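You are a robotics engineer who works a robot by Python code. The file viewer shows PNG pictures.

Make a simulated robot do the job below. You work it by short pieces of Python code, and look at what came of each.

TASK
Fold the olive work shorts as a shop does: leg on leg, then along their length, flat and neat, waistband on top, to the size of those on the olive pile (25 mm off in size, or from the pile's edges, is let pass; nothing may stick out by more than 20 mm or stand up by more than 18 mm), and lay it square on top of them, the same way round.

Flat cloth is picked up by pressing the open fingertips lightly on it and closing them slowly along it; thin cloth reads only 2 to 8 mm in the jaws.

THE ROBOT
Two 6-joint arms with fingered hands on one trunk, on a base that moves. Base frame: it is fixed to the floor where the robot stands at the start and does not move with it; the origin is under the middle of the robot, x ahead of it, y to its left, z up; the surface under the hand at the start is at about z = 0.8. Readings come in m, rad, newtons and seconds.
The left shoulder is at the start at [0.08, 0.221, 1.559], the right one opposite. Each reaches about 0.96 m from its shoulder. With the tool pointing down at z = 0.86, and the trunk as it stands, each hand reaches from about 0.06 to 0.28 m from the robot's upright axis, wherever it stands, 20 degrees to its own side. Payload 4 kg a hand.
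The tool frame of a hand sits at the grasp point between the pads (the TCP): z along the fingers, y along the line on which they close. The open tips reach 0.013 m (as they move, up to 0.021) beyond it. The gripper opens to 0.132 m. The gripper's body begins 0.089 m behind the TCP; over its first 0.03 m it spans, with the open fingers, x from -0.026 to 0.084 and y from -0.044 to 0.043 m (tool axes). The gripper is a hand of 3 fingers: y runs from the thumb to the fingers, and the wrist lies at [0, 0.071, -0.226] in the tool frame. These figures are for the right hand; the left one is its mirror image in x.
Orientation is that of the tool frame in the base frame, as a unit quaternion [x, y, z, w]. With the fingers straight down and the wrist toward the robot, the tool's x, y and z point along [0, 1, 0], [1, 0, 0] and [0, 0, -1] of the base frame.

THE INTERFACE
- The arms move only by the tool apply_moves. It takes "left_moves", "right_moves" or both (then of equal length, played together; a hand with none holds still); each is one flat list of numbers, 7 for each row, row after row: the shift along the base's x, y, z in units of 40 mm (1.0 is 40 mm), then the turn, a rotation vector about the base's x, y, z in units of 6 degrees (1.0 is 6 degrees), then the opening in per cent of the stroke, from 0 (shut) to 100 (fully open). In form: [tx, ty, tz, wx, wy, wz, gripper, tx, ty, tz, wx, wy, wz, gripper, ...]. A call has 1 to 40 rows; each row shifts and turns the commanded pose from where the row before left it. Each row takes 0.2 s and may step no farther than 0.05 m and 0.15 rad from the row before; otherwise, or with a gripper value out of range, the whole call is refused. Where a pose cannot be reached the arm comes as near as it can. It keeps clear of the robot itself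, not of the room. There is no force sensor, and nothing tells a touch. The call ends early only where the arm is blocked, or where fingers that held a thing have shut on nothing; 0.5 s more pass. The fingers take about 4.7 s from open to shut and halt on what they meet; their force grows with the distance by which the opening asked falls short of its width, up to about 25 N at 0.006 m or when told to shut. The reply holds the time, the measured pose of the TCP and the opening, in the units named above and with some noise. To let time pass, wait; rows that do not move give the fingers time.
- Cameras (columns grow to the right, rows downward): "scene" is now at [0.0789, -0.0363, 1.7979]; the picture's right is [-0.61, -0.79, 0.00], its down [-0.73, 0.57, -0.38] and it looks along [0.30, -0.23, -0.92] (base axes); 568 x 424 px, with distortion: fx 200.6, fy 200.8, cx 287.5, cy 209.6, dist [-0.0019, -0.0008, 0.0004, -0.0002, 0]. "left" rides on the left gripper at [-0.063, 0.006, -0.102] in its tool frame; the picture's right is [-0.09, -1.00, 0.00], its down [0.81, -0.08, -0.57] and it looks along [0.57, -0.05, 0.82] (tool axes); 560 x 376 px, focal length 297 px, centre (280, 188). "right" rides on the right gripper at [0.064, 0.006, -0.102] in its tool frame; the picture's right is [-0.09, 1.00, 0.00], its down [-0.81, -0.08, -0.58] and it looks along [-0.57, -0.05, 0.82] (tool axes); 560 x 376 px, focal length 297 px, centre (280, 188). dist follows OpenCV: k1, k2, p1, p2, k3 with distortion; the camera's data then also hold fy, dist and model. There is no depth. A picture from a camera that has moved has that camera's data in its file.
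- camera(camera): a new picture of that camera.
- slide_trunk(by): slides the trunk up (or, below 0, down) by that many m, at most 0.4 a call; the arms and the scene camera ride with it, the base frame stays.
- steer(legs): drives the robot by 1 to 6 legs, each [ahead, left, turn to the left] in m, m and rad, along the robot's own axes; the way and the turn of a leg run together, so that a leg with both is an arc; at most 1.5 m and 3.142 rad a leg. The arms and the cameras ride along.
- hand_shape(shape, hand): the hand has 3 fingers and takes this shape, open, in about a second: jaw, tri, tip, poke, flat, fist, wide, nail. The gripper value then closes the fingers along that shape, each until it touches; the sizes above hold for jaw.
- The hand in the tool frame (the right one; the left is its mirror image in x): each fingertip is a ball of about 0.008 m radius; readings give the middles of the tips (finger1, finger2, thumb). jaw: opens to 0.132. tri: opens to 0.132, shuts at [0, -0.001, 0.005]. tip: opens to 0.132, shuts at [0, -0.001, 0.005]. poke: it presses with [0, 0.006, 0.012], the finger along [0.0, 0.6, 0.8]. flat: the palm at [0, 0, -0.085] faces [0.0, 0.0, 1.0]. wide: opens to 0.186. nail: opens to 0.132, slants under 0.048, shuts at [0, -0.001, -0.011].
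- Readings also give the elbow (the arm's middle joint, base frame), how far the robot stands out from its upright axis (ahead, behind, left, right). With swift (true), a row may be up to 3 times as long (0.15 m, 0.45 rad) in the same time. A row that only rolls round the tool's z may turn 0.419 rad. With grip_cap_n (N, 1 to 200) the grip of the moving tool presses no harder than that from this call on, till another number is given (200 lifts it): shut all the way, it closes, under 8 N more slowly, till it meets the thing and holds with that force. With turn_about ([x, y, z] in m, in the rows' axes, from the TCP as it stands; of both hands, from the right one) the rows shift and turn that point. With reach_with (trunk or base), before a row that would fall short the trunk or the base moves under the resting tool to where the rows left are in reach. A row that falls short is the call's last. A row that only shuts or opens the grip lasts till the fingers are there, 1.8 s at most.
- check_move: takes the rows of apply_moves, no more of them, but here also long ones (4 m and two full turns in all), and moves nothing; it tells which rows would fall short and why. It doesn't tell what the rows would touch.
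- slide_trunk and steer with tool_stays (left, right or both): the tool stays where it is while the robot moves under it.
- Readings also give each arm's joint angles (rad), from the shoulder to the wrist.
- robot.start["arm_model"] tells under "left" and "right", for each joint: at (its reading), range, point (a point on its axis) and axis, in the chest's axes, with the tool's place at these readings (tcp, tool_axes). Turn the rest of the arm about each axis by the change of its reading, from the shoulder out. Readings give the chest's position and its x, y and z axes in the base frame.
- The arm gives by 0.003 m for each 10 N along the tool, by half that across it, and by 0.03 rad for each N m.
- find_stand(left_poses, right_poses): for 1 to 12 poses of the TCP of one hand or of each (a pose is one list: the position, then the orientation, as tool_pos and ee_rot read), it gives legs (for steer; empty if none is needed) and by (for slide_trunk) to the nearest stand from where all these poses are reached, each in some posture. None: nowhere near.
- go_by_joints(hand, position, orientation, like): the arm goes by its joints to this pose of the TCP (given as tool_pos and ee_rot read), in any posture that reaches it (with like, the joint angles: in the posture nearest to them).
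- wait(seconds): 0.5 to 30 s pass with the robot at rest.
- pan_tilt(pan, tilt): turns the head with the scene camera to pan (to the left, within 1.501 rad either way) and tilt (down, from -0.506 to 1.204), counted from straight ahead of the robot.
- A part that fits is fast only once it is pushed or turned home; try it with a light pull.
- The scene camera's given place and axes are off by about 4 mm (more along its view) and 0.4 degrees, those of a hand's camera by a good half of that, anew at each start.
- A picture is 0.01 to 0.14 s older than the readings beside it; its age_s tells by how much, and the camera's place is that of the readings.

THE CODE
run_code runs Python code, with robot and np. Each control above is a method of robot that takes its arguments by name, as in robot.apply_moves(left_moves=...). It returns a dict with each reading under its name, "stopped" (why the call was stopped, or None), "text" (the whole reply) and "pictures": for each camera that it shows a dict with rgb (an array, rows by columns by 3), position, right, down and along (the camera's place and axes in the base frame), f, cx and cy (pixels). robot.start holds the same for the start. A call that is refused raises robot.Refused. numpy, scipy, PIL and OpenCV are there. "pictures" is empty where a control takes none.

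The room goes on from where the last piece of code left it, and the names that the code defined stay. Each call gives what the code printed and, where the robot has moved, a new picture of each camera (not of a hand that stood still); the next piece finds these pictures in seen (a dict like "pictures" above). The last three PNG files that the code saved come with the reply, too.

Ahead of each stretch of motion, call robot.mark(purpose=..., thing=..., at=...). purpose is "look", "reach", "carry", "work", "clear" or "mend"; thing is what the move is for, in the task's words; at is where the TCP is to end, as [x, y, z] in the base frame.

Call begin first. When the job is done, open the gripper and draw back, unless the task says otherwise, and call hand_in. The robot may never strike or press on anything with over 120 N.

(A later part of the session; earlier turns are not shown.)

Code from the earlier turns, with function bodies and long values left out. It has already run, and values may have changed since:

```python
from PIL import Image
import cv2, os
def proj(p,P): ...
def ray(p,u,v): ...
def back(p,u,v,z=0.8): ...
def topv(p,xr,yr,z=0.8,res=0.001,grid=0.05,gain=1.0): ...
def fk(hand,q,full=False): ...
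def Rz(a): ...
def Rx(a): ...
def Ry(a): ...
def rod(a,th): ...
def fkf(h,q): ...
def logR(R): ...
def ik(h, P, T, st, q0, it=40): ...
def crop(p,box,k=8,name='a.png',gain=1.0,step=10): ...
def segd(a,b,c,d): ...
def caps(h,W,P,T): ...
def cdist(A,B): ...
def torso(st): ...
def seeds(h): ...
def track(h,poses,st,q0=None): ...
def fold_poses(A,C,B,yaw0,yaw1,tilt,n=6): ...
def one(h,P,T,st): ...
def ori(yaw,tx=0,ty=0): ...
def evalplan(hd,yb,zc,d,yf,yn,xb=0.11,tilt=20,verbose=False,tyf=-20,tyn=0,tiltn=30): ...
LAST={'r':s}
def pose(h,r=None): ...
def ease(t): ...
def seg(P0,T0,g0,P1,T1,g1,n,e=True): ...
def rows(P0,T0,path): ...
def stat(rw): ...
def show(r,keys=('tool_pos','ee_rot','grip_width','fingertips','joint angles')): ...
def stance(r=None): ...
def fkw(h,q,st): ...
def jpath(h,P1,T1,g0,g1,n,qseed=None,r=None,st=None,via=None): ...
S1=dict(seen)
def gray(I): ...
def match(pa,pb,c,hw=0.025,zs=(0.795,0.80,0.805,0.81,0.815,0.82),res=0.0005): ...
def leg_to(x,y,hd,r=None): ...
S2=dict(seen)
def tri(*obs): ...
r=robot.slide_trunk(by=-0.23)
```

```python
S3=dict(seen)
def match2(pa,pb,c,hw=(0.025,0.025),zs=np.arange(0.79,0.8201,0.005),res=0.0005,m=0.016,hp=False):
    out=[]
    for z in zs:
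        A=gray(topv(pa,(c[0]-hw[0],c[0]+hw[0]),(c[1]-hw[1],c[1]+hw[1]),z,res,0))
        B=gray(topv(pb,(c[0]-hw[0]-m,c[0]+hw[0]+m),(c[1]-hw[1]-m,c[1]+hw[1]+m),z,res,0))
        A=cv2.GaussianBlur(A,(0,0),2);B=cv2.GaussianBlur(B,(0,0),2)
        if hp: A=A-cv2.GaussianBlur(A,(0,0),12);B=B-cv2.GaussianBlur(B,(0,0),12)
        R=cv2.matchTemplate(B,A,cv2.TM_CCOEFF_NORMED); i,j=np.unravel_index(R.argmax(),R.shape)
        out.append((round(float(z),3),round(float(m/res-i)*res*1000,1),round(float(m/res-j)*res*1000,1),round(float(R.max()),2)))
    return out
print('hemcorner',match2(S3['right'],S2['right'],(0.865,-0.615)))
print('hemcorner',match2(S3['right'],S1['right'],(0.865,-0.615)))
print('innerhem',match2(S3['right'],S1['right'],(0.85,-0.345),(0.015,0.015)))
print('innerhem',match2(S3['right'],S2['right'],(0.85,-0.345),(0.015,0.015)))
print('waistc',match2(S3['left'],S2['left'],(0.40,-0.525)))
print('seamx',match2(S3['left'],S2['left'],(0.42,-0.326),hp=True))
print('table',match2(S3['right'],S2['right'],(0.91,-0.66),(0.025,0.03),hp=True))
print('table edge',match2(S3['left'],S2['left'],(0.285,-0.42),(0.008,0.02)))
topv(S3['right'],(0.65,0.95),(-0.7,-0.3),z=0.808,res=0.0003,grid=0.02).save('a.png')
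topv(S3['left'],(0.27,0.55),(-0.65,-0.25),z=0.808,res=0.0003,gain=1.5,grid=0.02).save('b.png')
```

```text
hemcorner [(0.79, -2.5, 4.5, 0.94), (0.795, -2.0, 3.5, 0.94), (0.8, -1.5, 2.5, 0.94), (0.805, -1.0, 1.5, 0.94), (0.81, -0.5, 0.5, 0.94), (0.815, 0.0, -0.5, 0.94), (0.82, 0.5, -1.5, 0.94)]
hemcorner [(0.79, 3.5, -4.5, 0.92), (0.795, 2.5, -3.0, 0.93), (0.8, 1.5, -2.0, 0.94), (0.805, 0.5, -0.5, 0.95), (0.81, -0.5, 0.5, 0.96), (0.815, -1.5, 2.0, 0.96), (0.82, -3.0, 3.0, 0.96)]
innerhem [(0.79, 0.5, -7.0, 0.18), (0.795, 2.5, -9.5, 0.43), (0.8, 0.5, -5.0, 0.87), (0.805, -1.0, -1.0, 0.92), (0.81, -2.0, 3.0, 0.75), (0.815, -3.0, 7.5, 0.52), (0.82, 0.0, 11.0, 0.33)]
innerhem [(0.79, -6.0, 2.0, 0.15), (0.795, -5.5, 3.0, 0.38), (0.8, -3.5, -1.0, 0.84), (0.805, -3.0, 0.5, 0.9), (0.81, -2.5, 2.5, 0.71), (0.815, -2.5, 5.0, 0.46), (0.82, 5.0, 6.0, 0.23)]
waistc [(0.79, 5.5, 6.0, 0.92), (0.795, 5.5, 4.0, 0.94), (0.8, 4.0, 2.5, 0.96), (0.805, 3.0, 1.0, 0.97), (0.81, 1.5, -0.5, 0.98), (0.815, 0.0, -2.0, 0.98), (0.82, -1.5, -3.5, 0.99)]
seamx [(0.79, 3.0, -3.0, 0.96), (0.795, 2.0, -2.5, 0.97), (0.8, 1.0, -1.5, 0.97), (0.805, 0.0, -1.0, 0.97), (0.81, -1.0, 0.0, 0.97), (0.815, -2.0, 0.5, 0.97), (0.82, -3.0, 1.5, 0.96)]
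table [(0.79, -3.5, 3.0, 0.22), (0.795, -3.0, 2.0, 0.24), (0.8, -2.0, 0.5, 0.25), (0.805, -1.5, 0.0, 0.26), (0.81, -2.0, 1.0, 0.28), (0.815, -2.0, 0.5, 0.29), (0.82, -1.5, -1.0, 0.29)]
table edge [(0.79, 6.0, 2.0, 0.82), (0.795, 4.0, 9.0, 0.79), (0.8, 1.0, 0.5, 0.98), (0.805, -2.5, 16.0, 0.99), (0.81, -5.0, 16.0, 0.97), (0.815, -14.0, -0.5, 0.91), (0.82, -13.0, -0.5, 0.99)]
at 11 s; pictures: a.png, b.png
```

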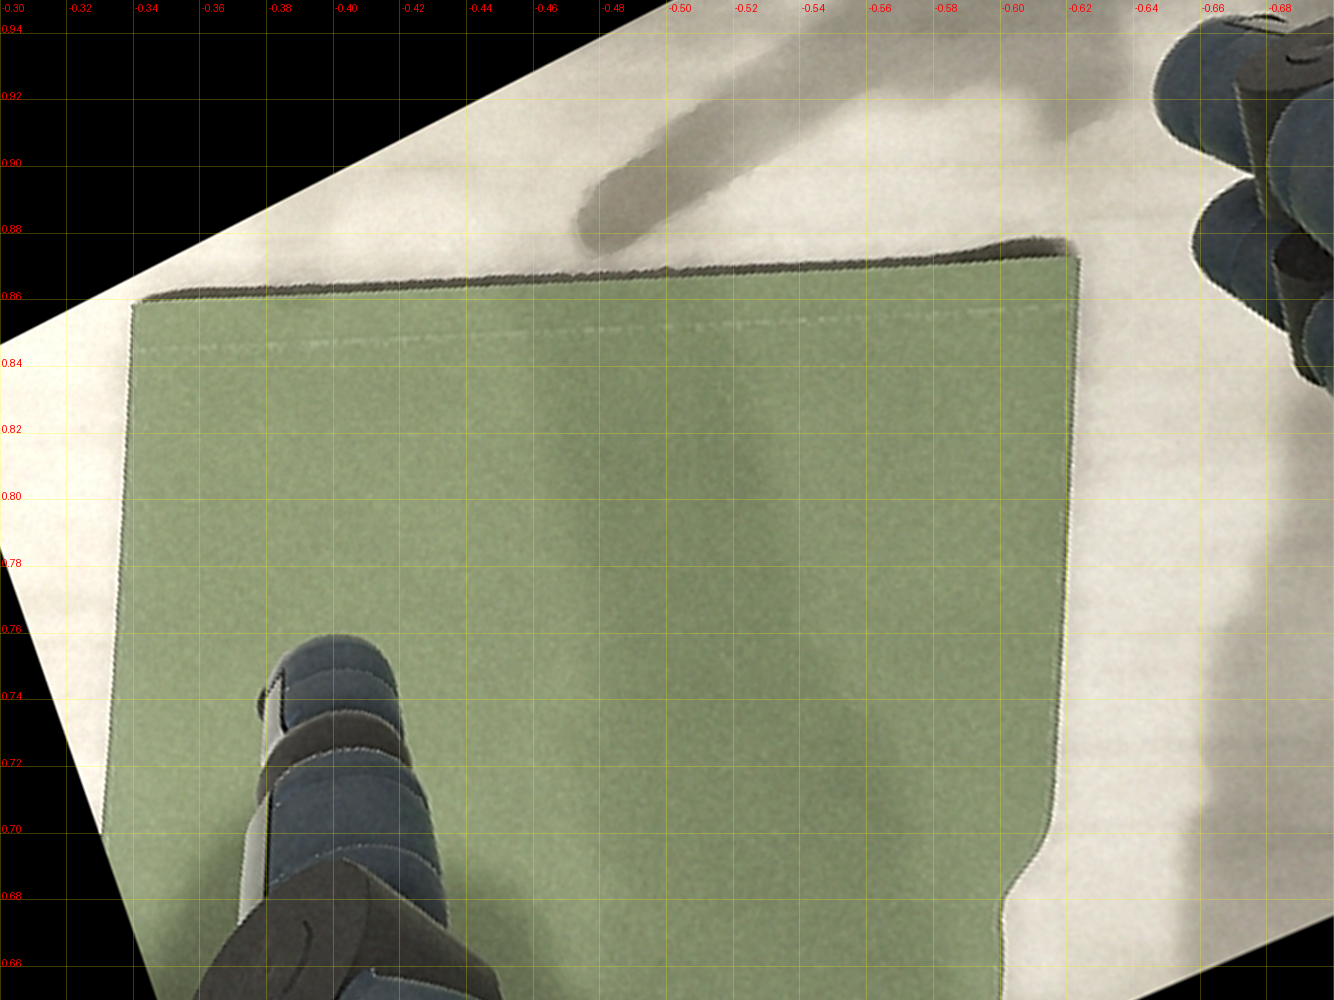

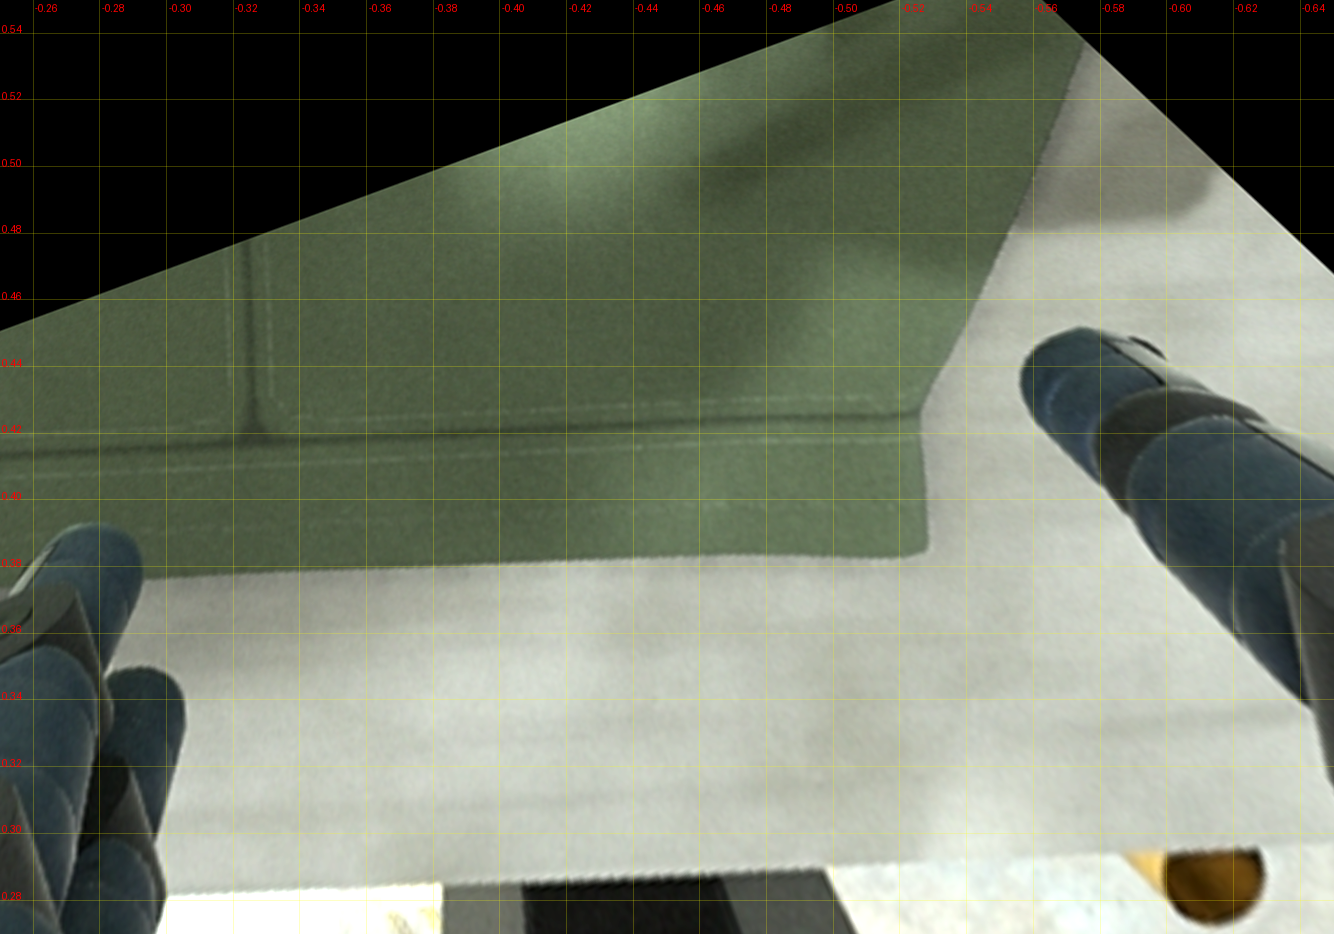

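```python
def stance(r=None):
    r=r or LAST['r']; b=r['robot x, y, heading']; c=r['chest position']
    return (c[0]-0.0025*np.cos(b[2]),c[1]-0.0025*np.sin(b[2]),b[2],c[2])
def go(pl=None,pr=None,check=True,frm=None,**kw):
    a={}
    for h,p in(('left',pl),('right',pr)):
        if p is not None:
            P,T=(frm[h] if frm and h in frm else pose(h)); a[h+'_moves']=rows(P,T,p); print(h,stat(a[h+'_moves']))
    if check:
        c=robot.check_move(**a)
        if 'every row is in reach' not in c['text'] or check=='only':
            print(c['text']); return None
    r=robot.apply_moves(**a,**kw); show(r)
    for h,p in(('left',pl),('right',pr)):
        if p is not None: CMD[h]=(np.array(p[-1][0]),p[-1][1])
    return r
CMD={}
GF=np.array([0.850,-0.5945,0.845]); GN=np.array([0.407,-0.4975,0.845])
TF=ori(-93); TN=ori(93)
for h,P,T in(('right',GF,TF),('left',GN,TN)):
    for dz in(0,-0.03):
        q,e,W,mg=ik(h,P+[0,0,dz],T,stance(),LAST['r'][h+'_joint angles'],80); print(h,np.round(q,2),round(e,4),round(mg,2))
PL,TL=pose('left'); PR,TR=pose('right')
pl=seg(PL,TL,100,GN,TN,24,18); pr=seg(PR,TR,100,GF,TF,24,18)
robot.mark(purpose='reach',thing='olive work shorts (right leg corners)',at=GF.tolist())
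r=go(pl,pr)
```

```text
right [ 0.37  0.62  0.    1.13  0.7  -1.69  1.71] 0.0 0.31
right [ 0.37  0.62  0.    1.05  0.7  -1.63  1.65] 0.0 0.38
left [-0.92 -0.02  0.    2.04  0.55 -1.57  2.33] 0.0 0.44
left [-0.92 -0.04  0.    1.98  0.55 -1.49  2.29] 0.0 0.52
left (18, np.float64(0.0089), np.float64(0.016))
right (18, np.float64(0.0091), np.float64(0.056))
stopped None clock 15.9 base [0.0955, -0.4641, 0.344] chest [0.1074, -0.4671, 1.3312]
left [0.4065, -0.497, 0.8433] [-0.026, 1.0, 0.001, 0.0] 0.0324 [[-0.0125, 0.0238, 0.0052], [0.0124, 0.0243, 0.0054], [0.0, -0.025, 0.0034]] [-0.929, -0.016, 0.0, 2.04, 0.541, -1.559, 2.325]
right [0.8504, -0.5934, 0.8435] [1.0, -0.027, 0.0, 0.001] 0.0312 [[0.0111, 0.0239, 0.0051], [-0.012, 0.0245, 0.0043], [0.0009, -0.0253, 0.004]] [0.377, 0.618, 0.0, 1.147, 0.7, -1.696, 1.709]
at 16 s; pictures: scene, right, left
```

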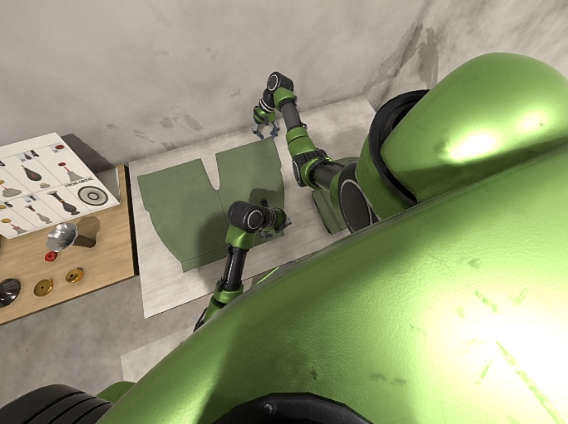

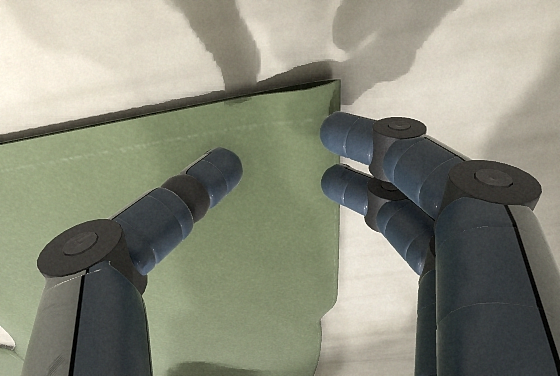

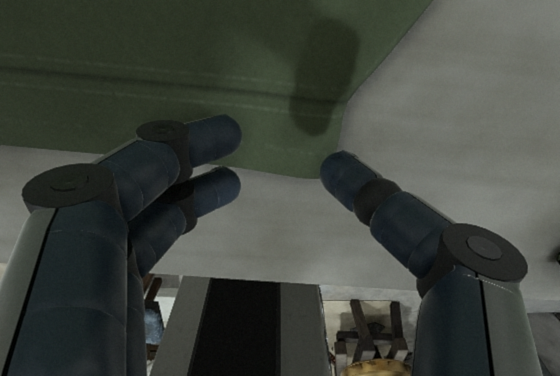

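```python
S4=dict(seen)
crop(S4['right'],(220,50,380,160),8,'a.png',1.3)
crop(S4['left'],(240,60,400,200),7,'b.png',2.2)
crop(S3['right'],(350,110,430,180),14,'c.png',1.2)
```

```text
at 16 s; pictures: a.png, b.png, c.png
```

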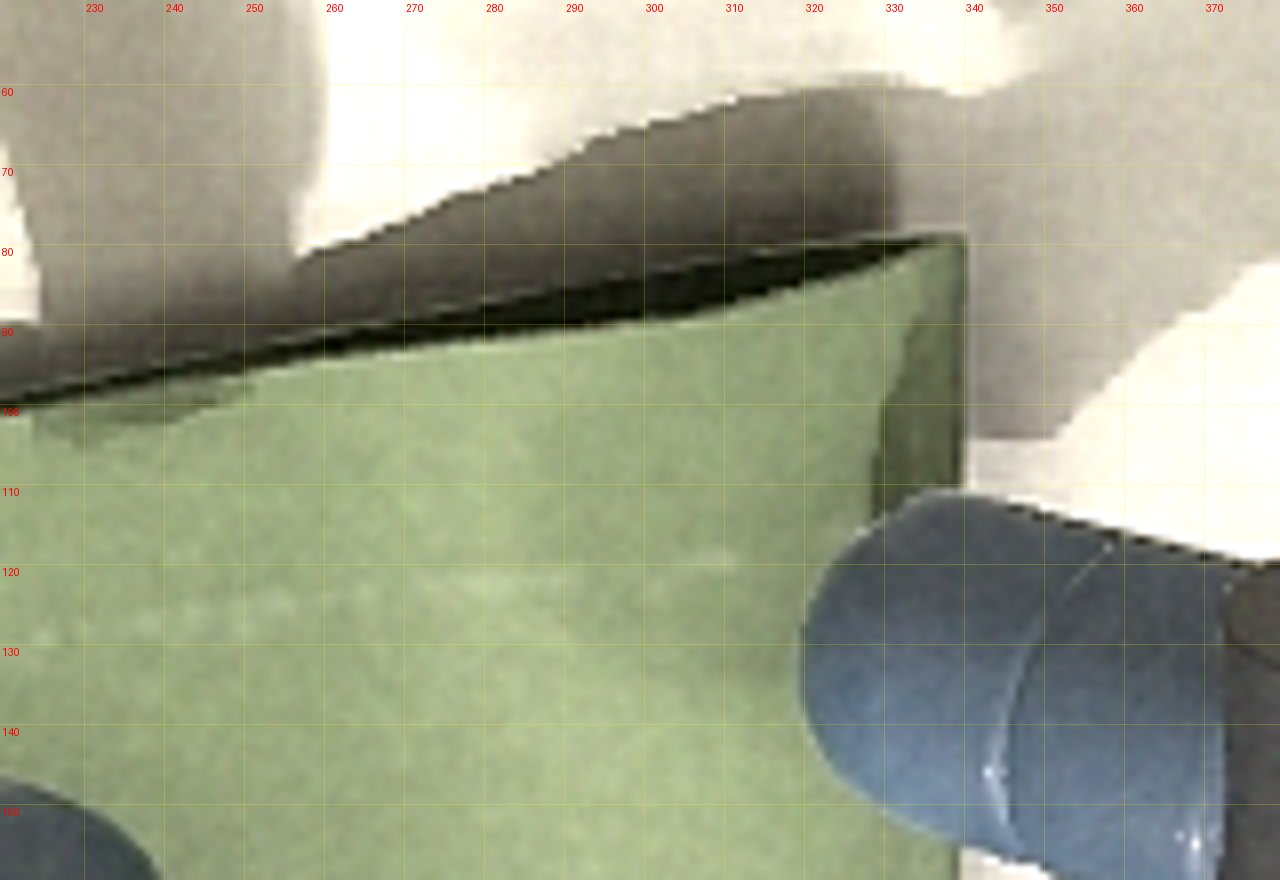

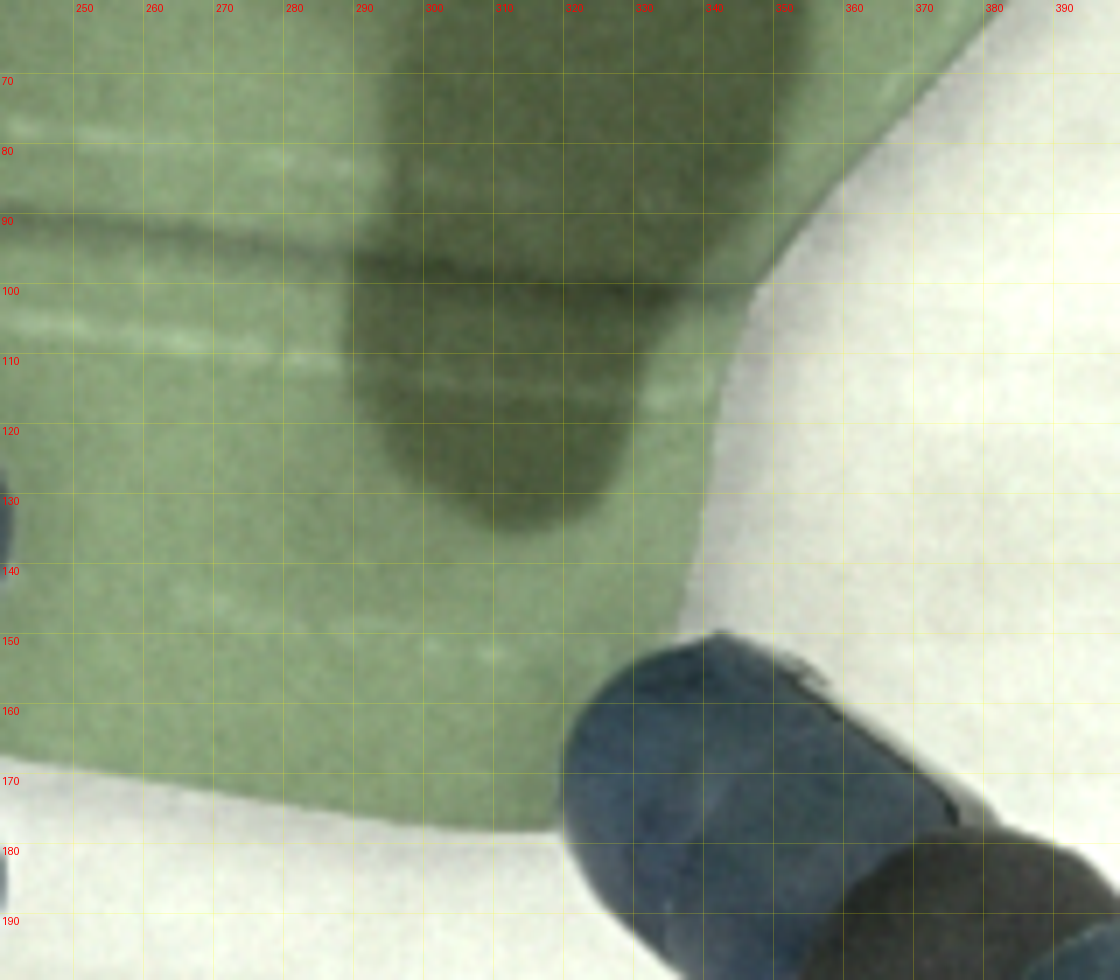

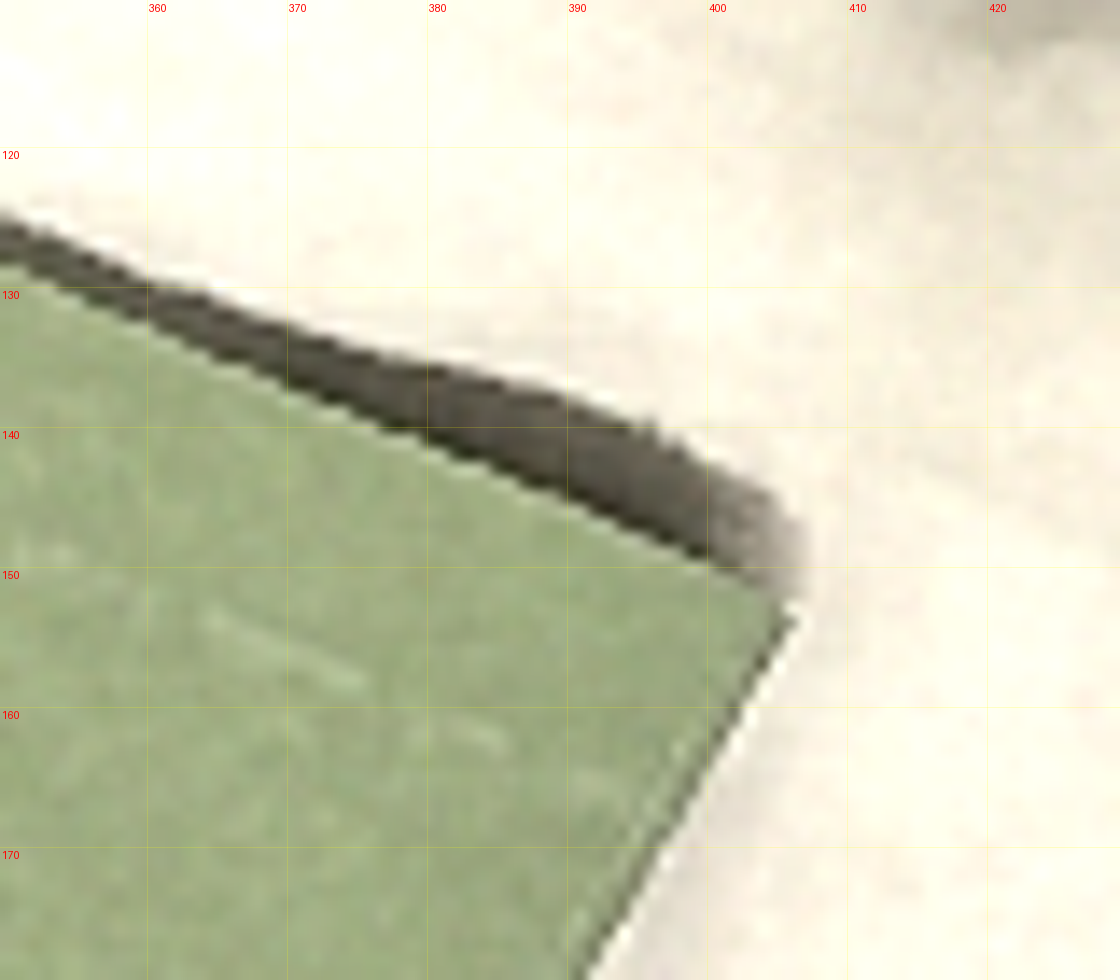

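```python
for v in(85,110,160): print(np.round(back(S4['right'],339.5,v,0.809),4))
print(np.round(back(S4['left'],347,101,0.81),4),np.round(back(S4['left'],336.5,148,0.81),4),np.round(back(S4['left'],318,178,0.811),4))
print(tri((S4['right'],340,79.5),(S3['right'],406.3,153.5),(S1['right'],483,40)))
def tips(h,r=None):
    r=r or LAST['r']; P,T=pose(h,r); return np.round(np.array(r[h+'_fingertips'])@T.T+P,4).tolist()
GF=np.array([0.850,-0.6045,0.8165]); GN=np.array([0.407,-0.5075,0.8165])
PL,TL=CMD['left']; PR,TR=CMD['right']
pl=seg(PL,TL,24,GN+[0,0,0.014],TN,28,3,False)+seg(GN+[0,0,0.014],TN,28,GN,TN,28,4)
pr=seg(PR,TR,24,GF+[0,0,0.014],TF,28,3,False)+seg(GF+[0,0,0.014],TF,28,GF,TF,28,4)
robot.mark(purpose='reach',thing='olive work shorts (right leg corners)',at=GF.tolist())
r=go(pl,pr,frm=dict(CMD)); print(tips('left'),tips('right'))
```

```text
[ 0.8705 -0.6238  0.809 ]
[ 0.8587 -0.6235  0.809 ]
[ 0.8313 -0.6226  0.809 ]
[ 0.4281 -0.5248  0.81  ] [ 0.4039 -0.5261  0.81  ] [ 0.3855 -0.5206  0.811 ]
(array([ 0.8733, -0.6234,  0.8095]), [[-1.5, -0.2], [0.7, -0.7], [0.1, 0.6]])
left (7, np.float64(0.0059), np.float64(0.0))
right (7, np.float64(0.0059), np.float64(0.0))
stopped None clock 17.7 base [0.0955, -0.4641, 0.344] chest [0.1073, -0.467, 1.3313]
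left [0.4065, -0.5077, 0.8168] [-0.026, 1.0, 0.001, 0.001] 0.0374 [[-0.0115, 0.0259, 0.005], [0.0122, 0.0258, 0.0054], [-0.0002, -0.0272, 0.0032]] [-0.955, -0.021, 0.0, 1.965, 0.532, -1.478, 2.304]
right [0.8497, -0.6032, 0.816] [1.0, -0.027, 0.0, 0.001] 0.0362 [[0.0122, 0.0259, 0.005], [-0.0115, 0.0258, 0.0054], [0.0005, -0.0269, 0.0041]] [0.393, 0.614, 0.0, 1.073, 0.696, -1.649, 1.646]
[[0.4166, -0.4812, 0.8119], [0.393, -0.4826, 0.8114], [0.4081, -0.5348, 0.8135]] [[0.8605, -0.6297, 0.8111], [0.8368, -0.6284, 0.8107], [0.8517, -0.5764, 0.8118]]
at 18 s; pictures: scene, right, left
```

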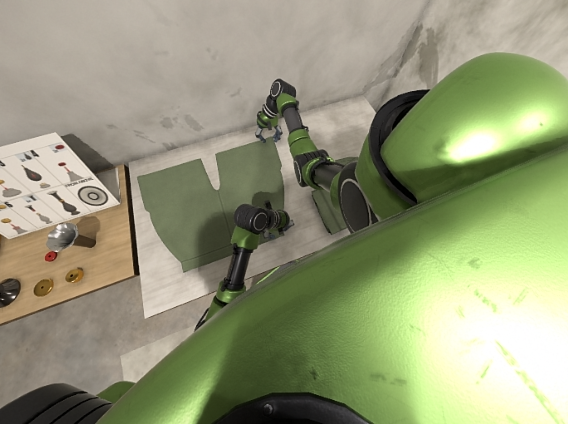

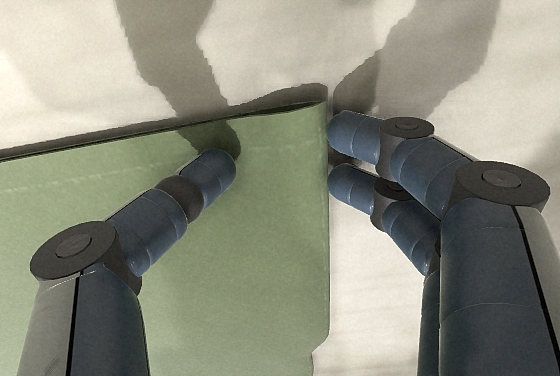

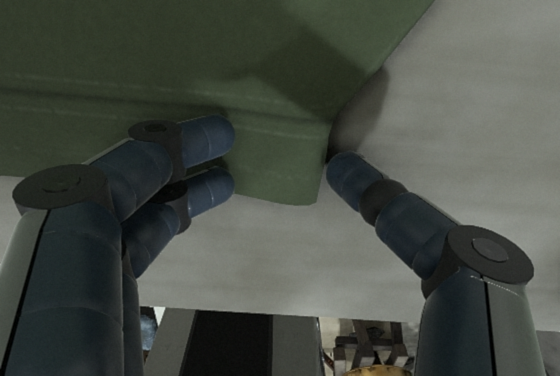

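```python
S5=dict(seen)
GF[2]=0.8132; GN[2]=0.8132
PL,TL=CMD['left']; PR,TR=CMD['right']
r=go(seg(PL,TL,28,GN,TN,28,2,False),seg(PR,TR,28,GF,TF,28,2,False),frm=dict(CMD)); print(tips('left'),tips('right'))
c=robot.camera(camera='right')['pictures']['right']; crop(c,(180,60,420,240),5,'a.png',1.3,20)
c=robot.camera(camera='left')['pictures']['left']; crop(c,(180,60,420,240),5,'b.png',2.2,20)
```

```text
left (2, np.float64(0.0017), np.float64(0.0))
right (2, np.float64(0.0017), np.float64(0.0))
stopped None clock 18.4 base [0.0955, -0.4641, 0.344] chest [0.106, -0.4668, 1.3314]
left [0.4066, -0.5071, 0.8157] [-0.025, 1.0, 0.003, 0.002] 0.0379 [[-0.0124, 0.0255, 0.0039], [0.0122, 0.0258, 0.0054], [-0.0002, -0.0272, 0.0032]] [-0.955, -0.021, 0.0, 1.96, 0.529, -1.475, 2.3]
right [0.8497, -0.6028, 0.8146] [1.0, -0.027, 0.002, -0.001] 0.037 [[0.0122, 0.0259, 0.005], [-0.0115, 0.0258, 0.0054], [0.0005, -0.0269, 0.0041]] [0.394, 0.616, 0.0, 1.063, 0.7, -1.641, 1.639]
[[0.4177, -0.481, 0.812], [0.3931, -0.4819, 0.8104], [0.4082, -0.5342, 0.8123]] [[0.8605, -0.6293, 0.8096], [0.8368, -0.6279, 0.8091], [0.8517, -0.576, 0.8106]]
at 18 s; pictures: scene, a.png, b.png
```

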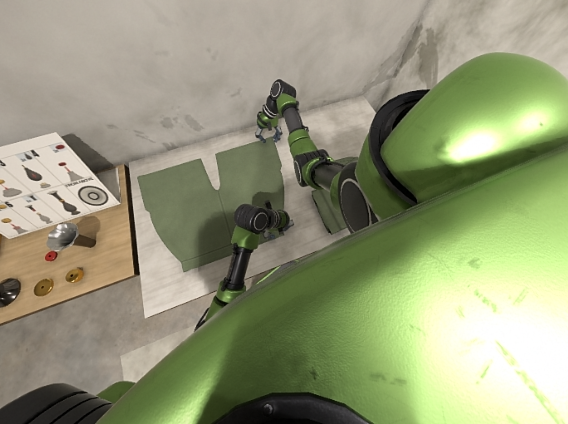

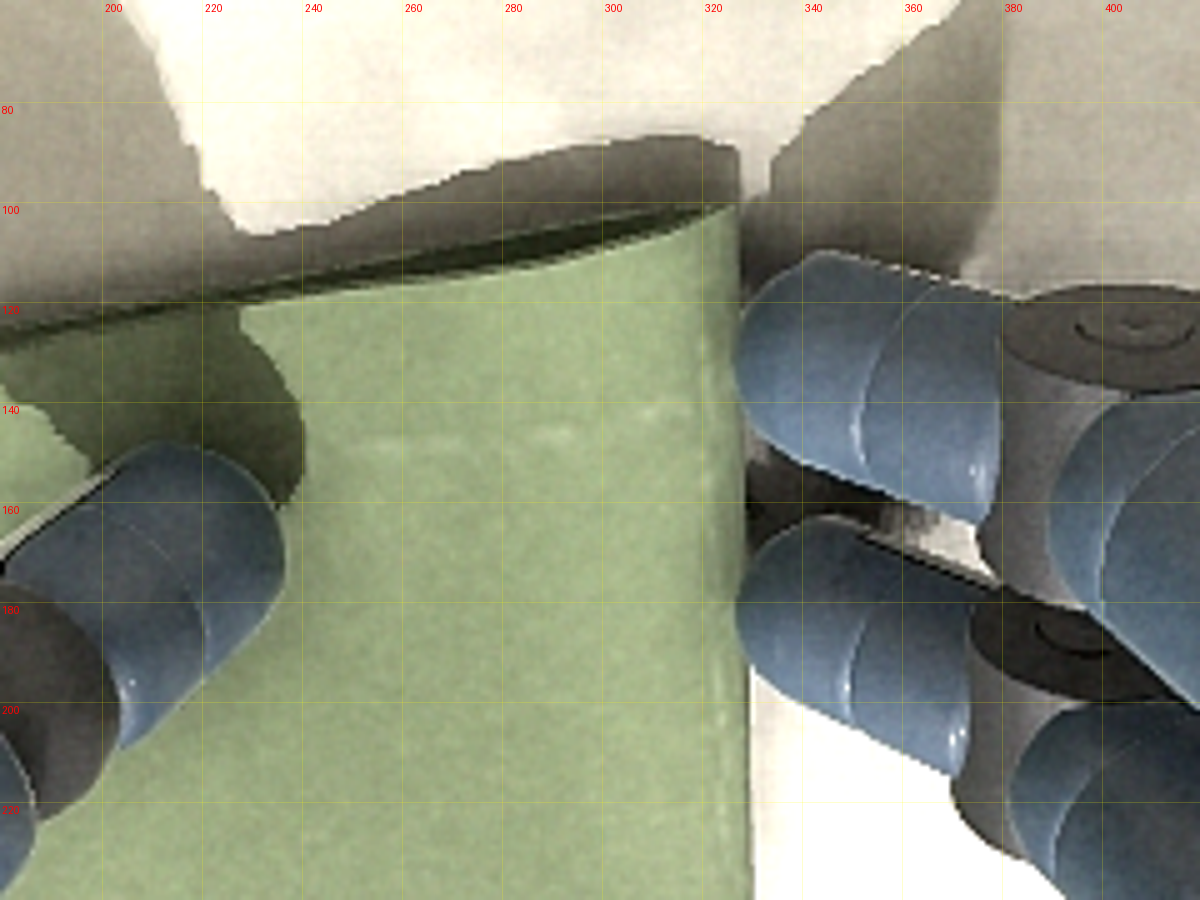

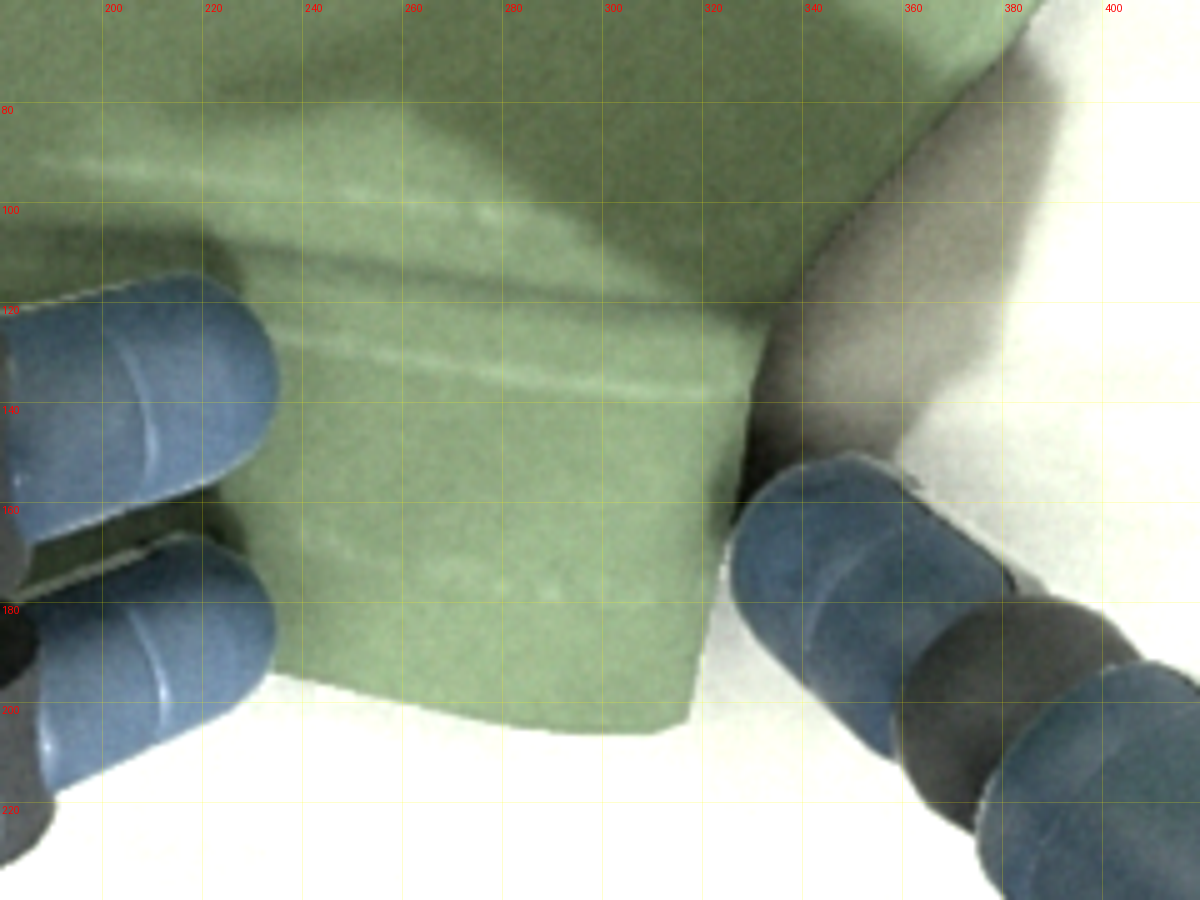

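```python
robot.mark(purpose='work',thing='olive work shorts (pinch the right leg corners)',at=GF.tolist())
gs=np.linspace(28,0,10)[1:]
r=go([(GN,TN,g) for g in gs],[(GF,TF,g) for g in gs],frm=dict(CMD),check=False); print(tips('left'),tips('right'))
def closeups(box=(160,40,420,260),k=4):
    c=robot.camera(camera='right')['pictures']['right']; crop(c,box,k,'a.png',1.3,20)
    c=robot.camera(camera='left')['pictures']['left']; crop(c,box,k,'b.png',2.0,20)
closeups()
```

```text
left (9, np.float64(0.0), np.float64(0.0))
right (9, np.float64(0.0), np.float64(0.0))
stopped None clock 21.0 base [0.0955, -0.4641, 0.344] chest [0.1066, -0.4665, 1.3312]
left [0.4071, -0.5071, 0.8146] [-0.026, 1.0, 0.002, 0.002] 0.0115 [[-0.012, 0.0096, 0.003], [0.0124, 0.0082, 0.003], [-0.0006, -0.0054, -0.0004]] [-0.953, -0.021, 0.0, 1.958, 0.531, -1.471, 2.299]
right [0.8493, -0.6027, 0.8129] [1.0, -0.026, 0.0, 0.0] 0.0103 [[0.0119, 0.0067, 0.0032], [-0.0119, 0.0083, 0.0036], [-0.0007, -0.0077, 0.0014]] [0.393, 0.614, 0.0, 1.061, 0.696, -1.641, 1.639]
[[0.4186, -0.4969, 0.8117], [0.3943, -0.4995, 0.8116], [0.408, -0.5125, 0.815]] [[0.8608, -0.61, 0.8097], [0.837, -0.6104, 0.8093], [0.849, -0.595, 0.8115]]
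at 21 s; pictures: scene, right, left, a.png, b.png
```

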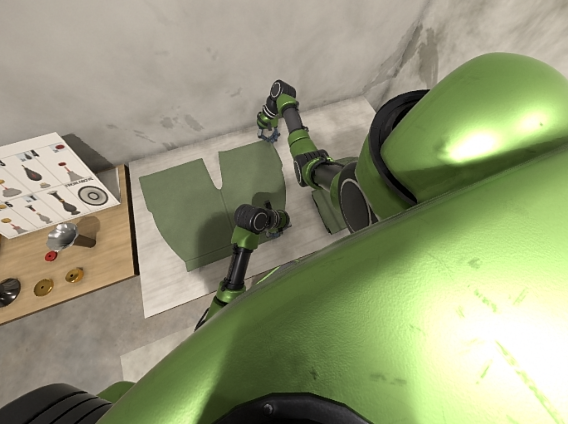

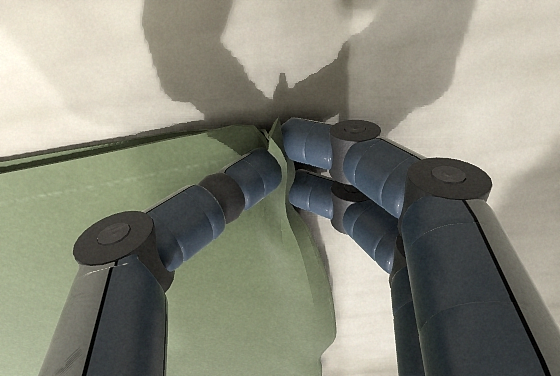

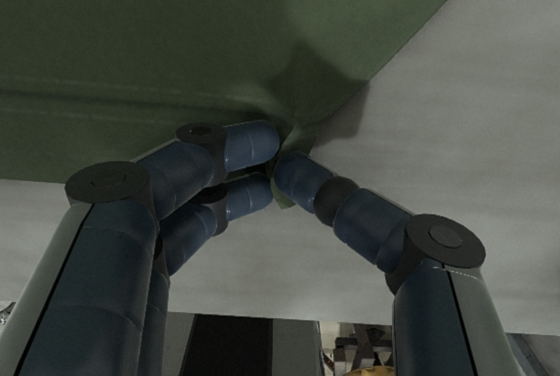

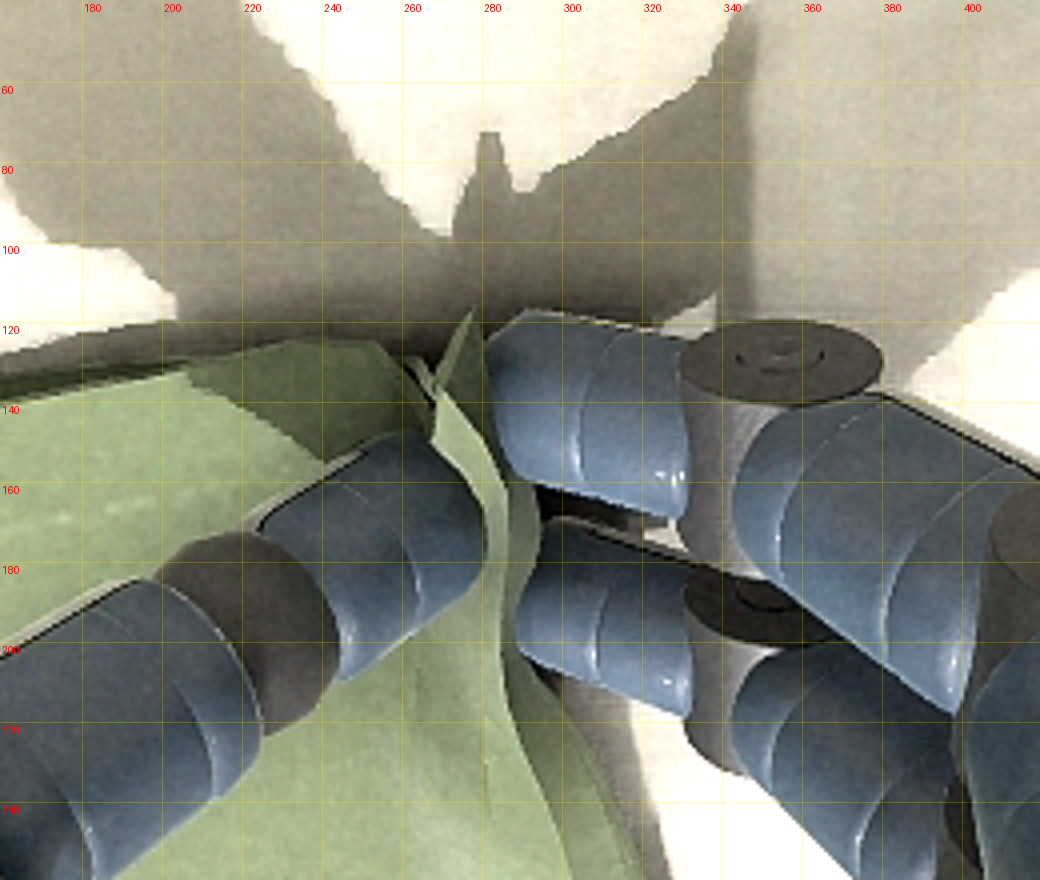

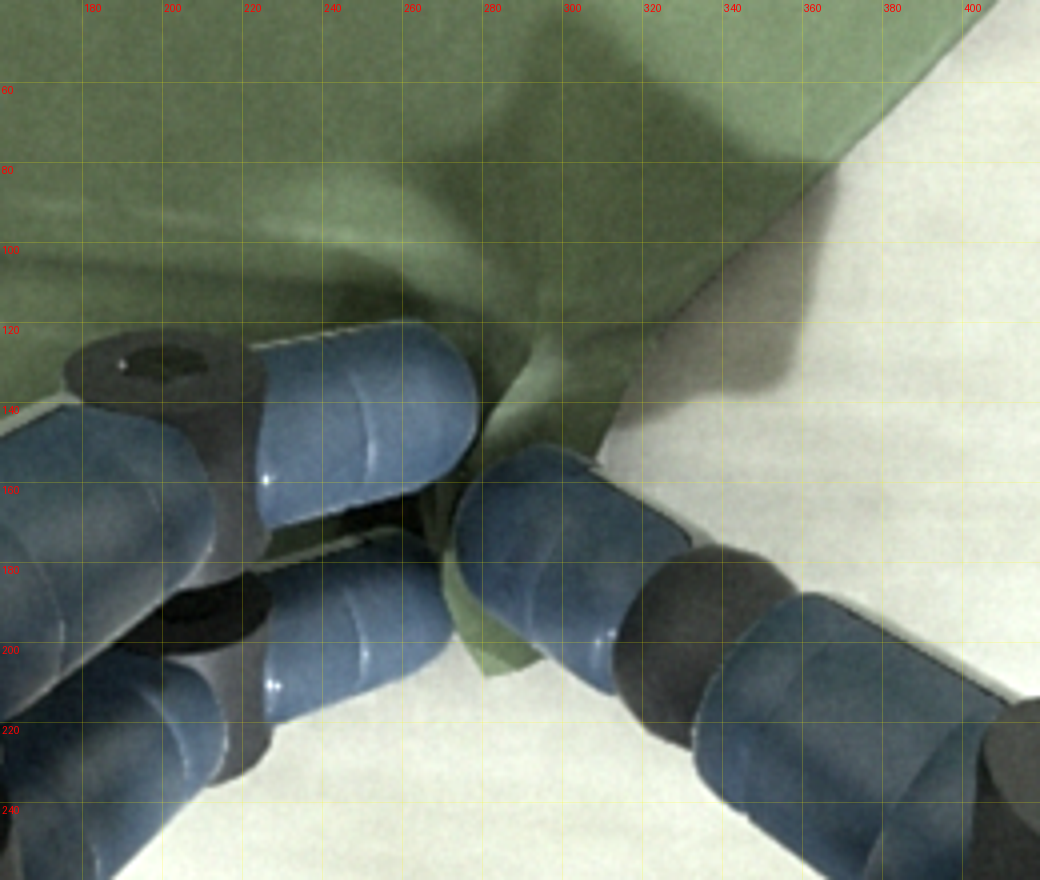

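```python
S6=dict(seen)
A=topv(S4['scene'],(0.3,0.95),(-0.7,0.1),z=0.806,res=0.001,gain=1.3);B=topv(S6['scene'],(0.3,0.95),(-0.7,0.1),z=0.806,res=0.001,gain=1.3)
I=Image.new('RGB',(1600,650));I.paste(A,(0,0));I.paste(B,(800,0));I.save('a.png')
def shift(pa,pb,c,hw=0.03,z=0.806,za=None,m=0.04,res=0.001):
    A=gray(topv(pa,(c[0]-hw,c[0]+hw),(c[1]-hw,c[1]+hw),za or z,res,0))
    B=gray(topv(pb,(c[0]-hw-m,c[0]+hw+m),(c[1]-hw-m,c[1]+hw+m),z,res,0))
    R=cv2.matchTemplate(cv2.GaussianBlur(B,(0,0),2),cv2.GaussianBlur(A,(0,0),2),cv2.TM_CCOEFF_NORMED); i,j=np.unravel_index(R.argmax(),R.shape)
    return round(float(m/res-i)*res*1000,1),round(float(m/res-j)*res*1000,1),round(float(R.max()),2)
for n,c in(('Lhem',(0.84,0.005)),('Linner',(0.85,-0.27)),('Rinner',(0.855,-0.34)),('crotch',(0.68,-0.315)),('Lwaist',(0.375,-0.135)),('Lnotch',(0.66,-0.025))):
    print(n,'moved',shift(S4['scene'],S6['scene'],c,0.025),'scene offset',shift(S1['right'],S4['scene'],c,0.02,za=0.807))
```

```text
Lhem moved (-7.0, -7.0, 0.99) scene offset (-26.0, -38.0, 0.79)
Linner moved (-2.0, -6.0, 0.99) scene offset (-6.0, 2.0, 0.99)
Rinner moved (3.0, -13.0, 0.97) scene offset (-5.0, 2.0, 0.99)
crotch moved (0.0, -10.0, 0.99) scene offset (-6.0, 1.0, 0.99)
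Lwaist moved (-3.0, -14.0, 0.98) scene offset (5.0, -2.0, 0.97)
Lnotch moved (-6.0, -10.0, 1.0) scene offset (-5.0, -3.0, 0.99)
at 21 s; pictures: a.png
```

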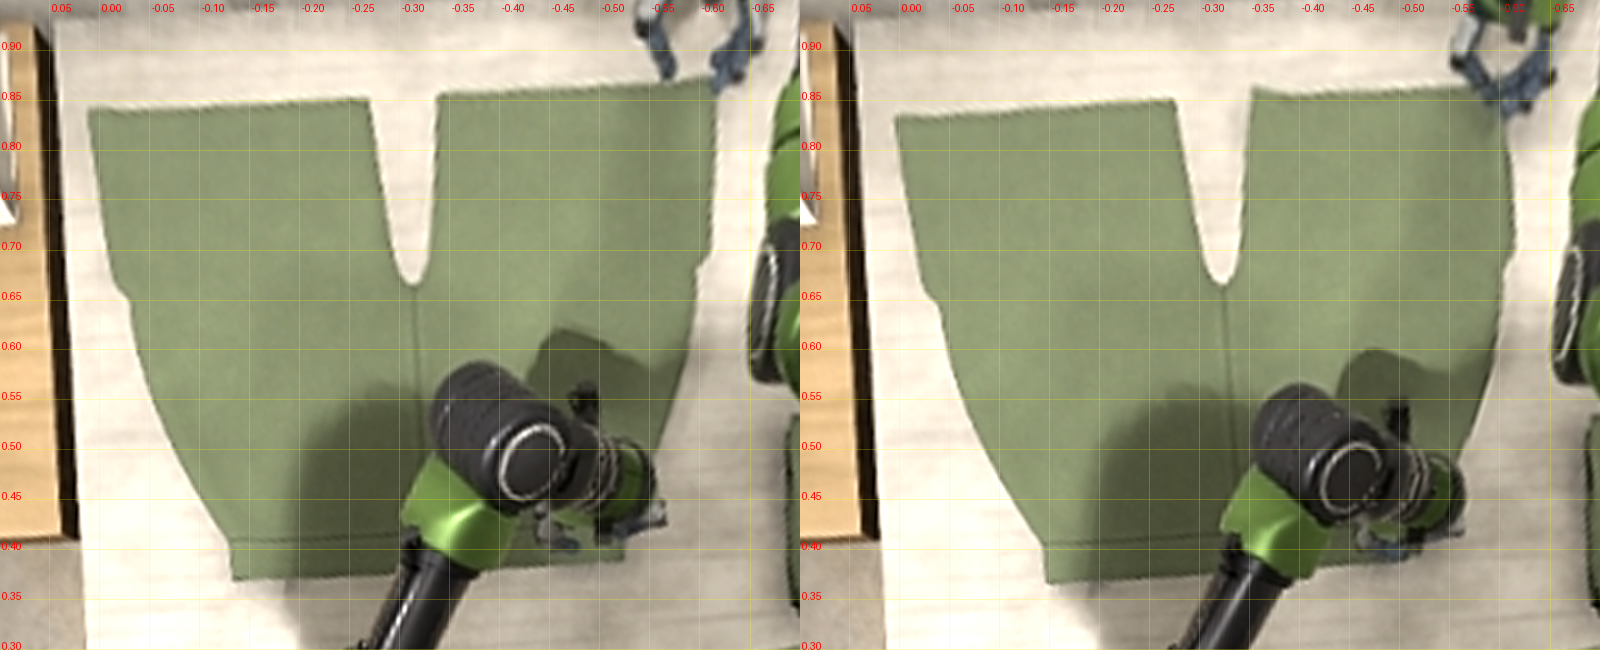

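```python
F1=np.array([0.848,-0.585,0.855]); N1=np.array([0.406,-0.494,0.845])
TF1=ori(-93,2,-4); TN1=ori(93,3,0)
robot.mark(purpose='work',thing='olive work shorts (fold right leg on left leg)',at=F1.tolist())
r=go(seg(GN,TN,0,N1,TN1,0,4),seg(GF,TF,0,F1,TF1,0,4),frm=dict(CMD)); closeups()
```

```text
left (4, np.float64(0.0106), np.float64(0.016))
right (4, np.float64(0.0141), np.float64(0.024))
stopped None clock 22.4 base [0.0955, -0.4642, 0.344] chest [0.1074, -0.4669, 1.3312]
left [0.4055, -0.4937, 0.8434] [-0.026, 0.999, -0.026, 0.0] 0.0113 [[-0.012, 0.0096, 0.003], [0.0122, 0.0083, 0.0032], [-0.0006, -0.0054, -0.0004]] [-0.894, -0.044, 0.0, 2.058, 0.599, -1.531, 2.295]
right [0.8476, -0.5834, 0.8543] [0.999, -0.027, 0.034, 0.015] 0.0103 [[0.0119, 0.0067, 0.0032], [-0.0119, 0.0083, 0.0036], [-0.0007, -0.0077, 0.0014]] [0.347, 0.565, 0.0, 1.272, 0.667, -1.688, 1.728]
at 23 s; pictures: scene, right, left, a.png, b.png
```

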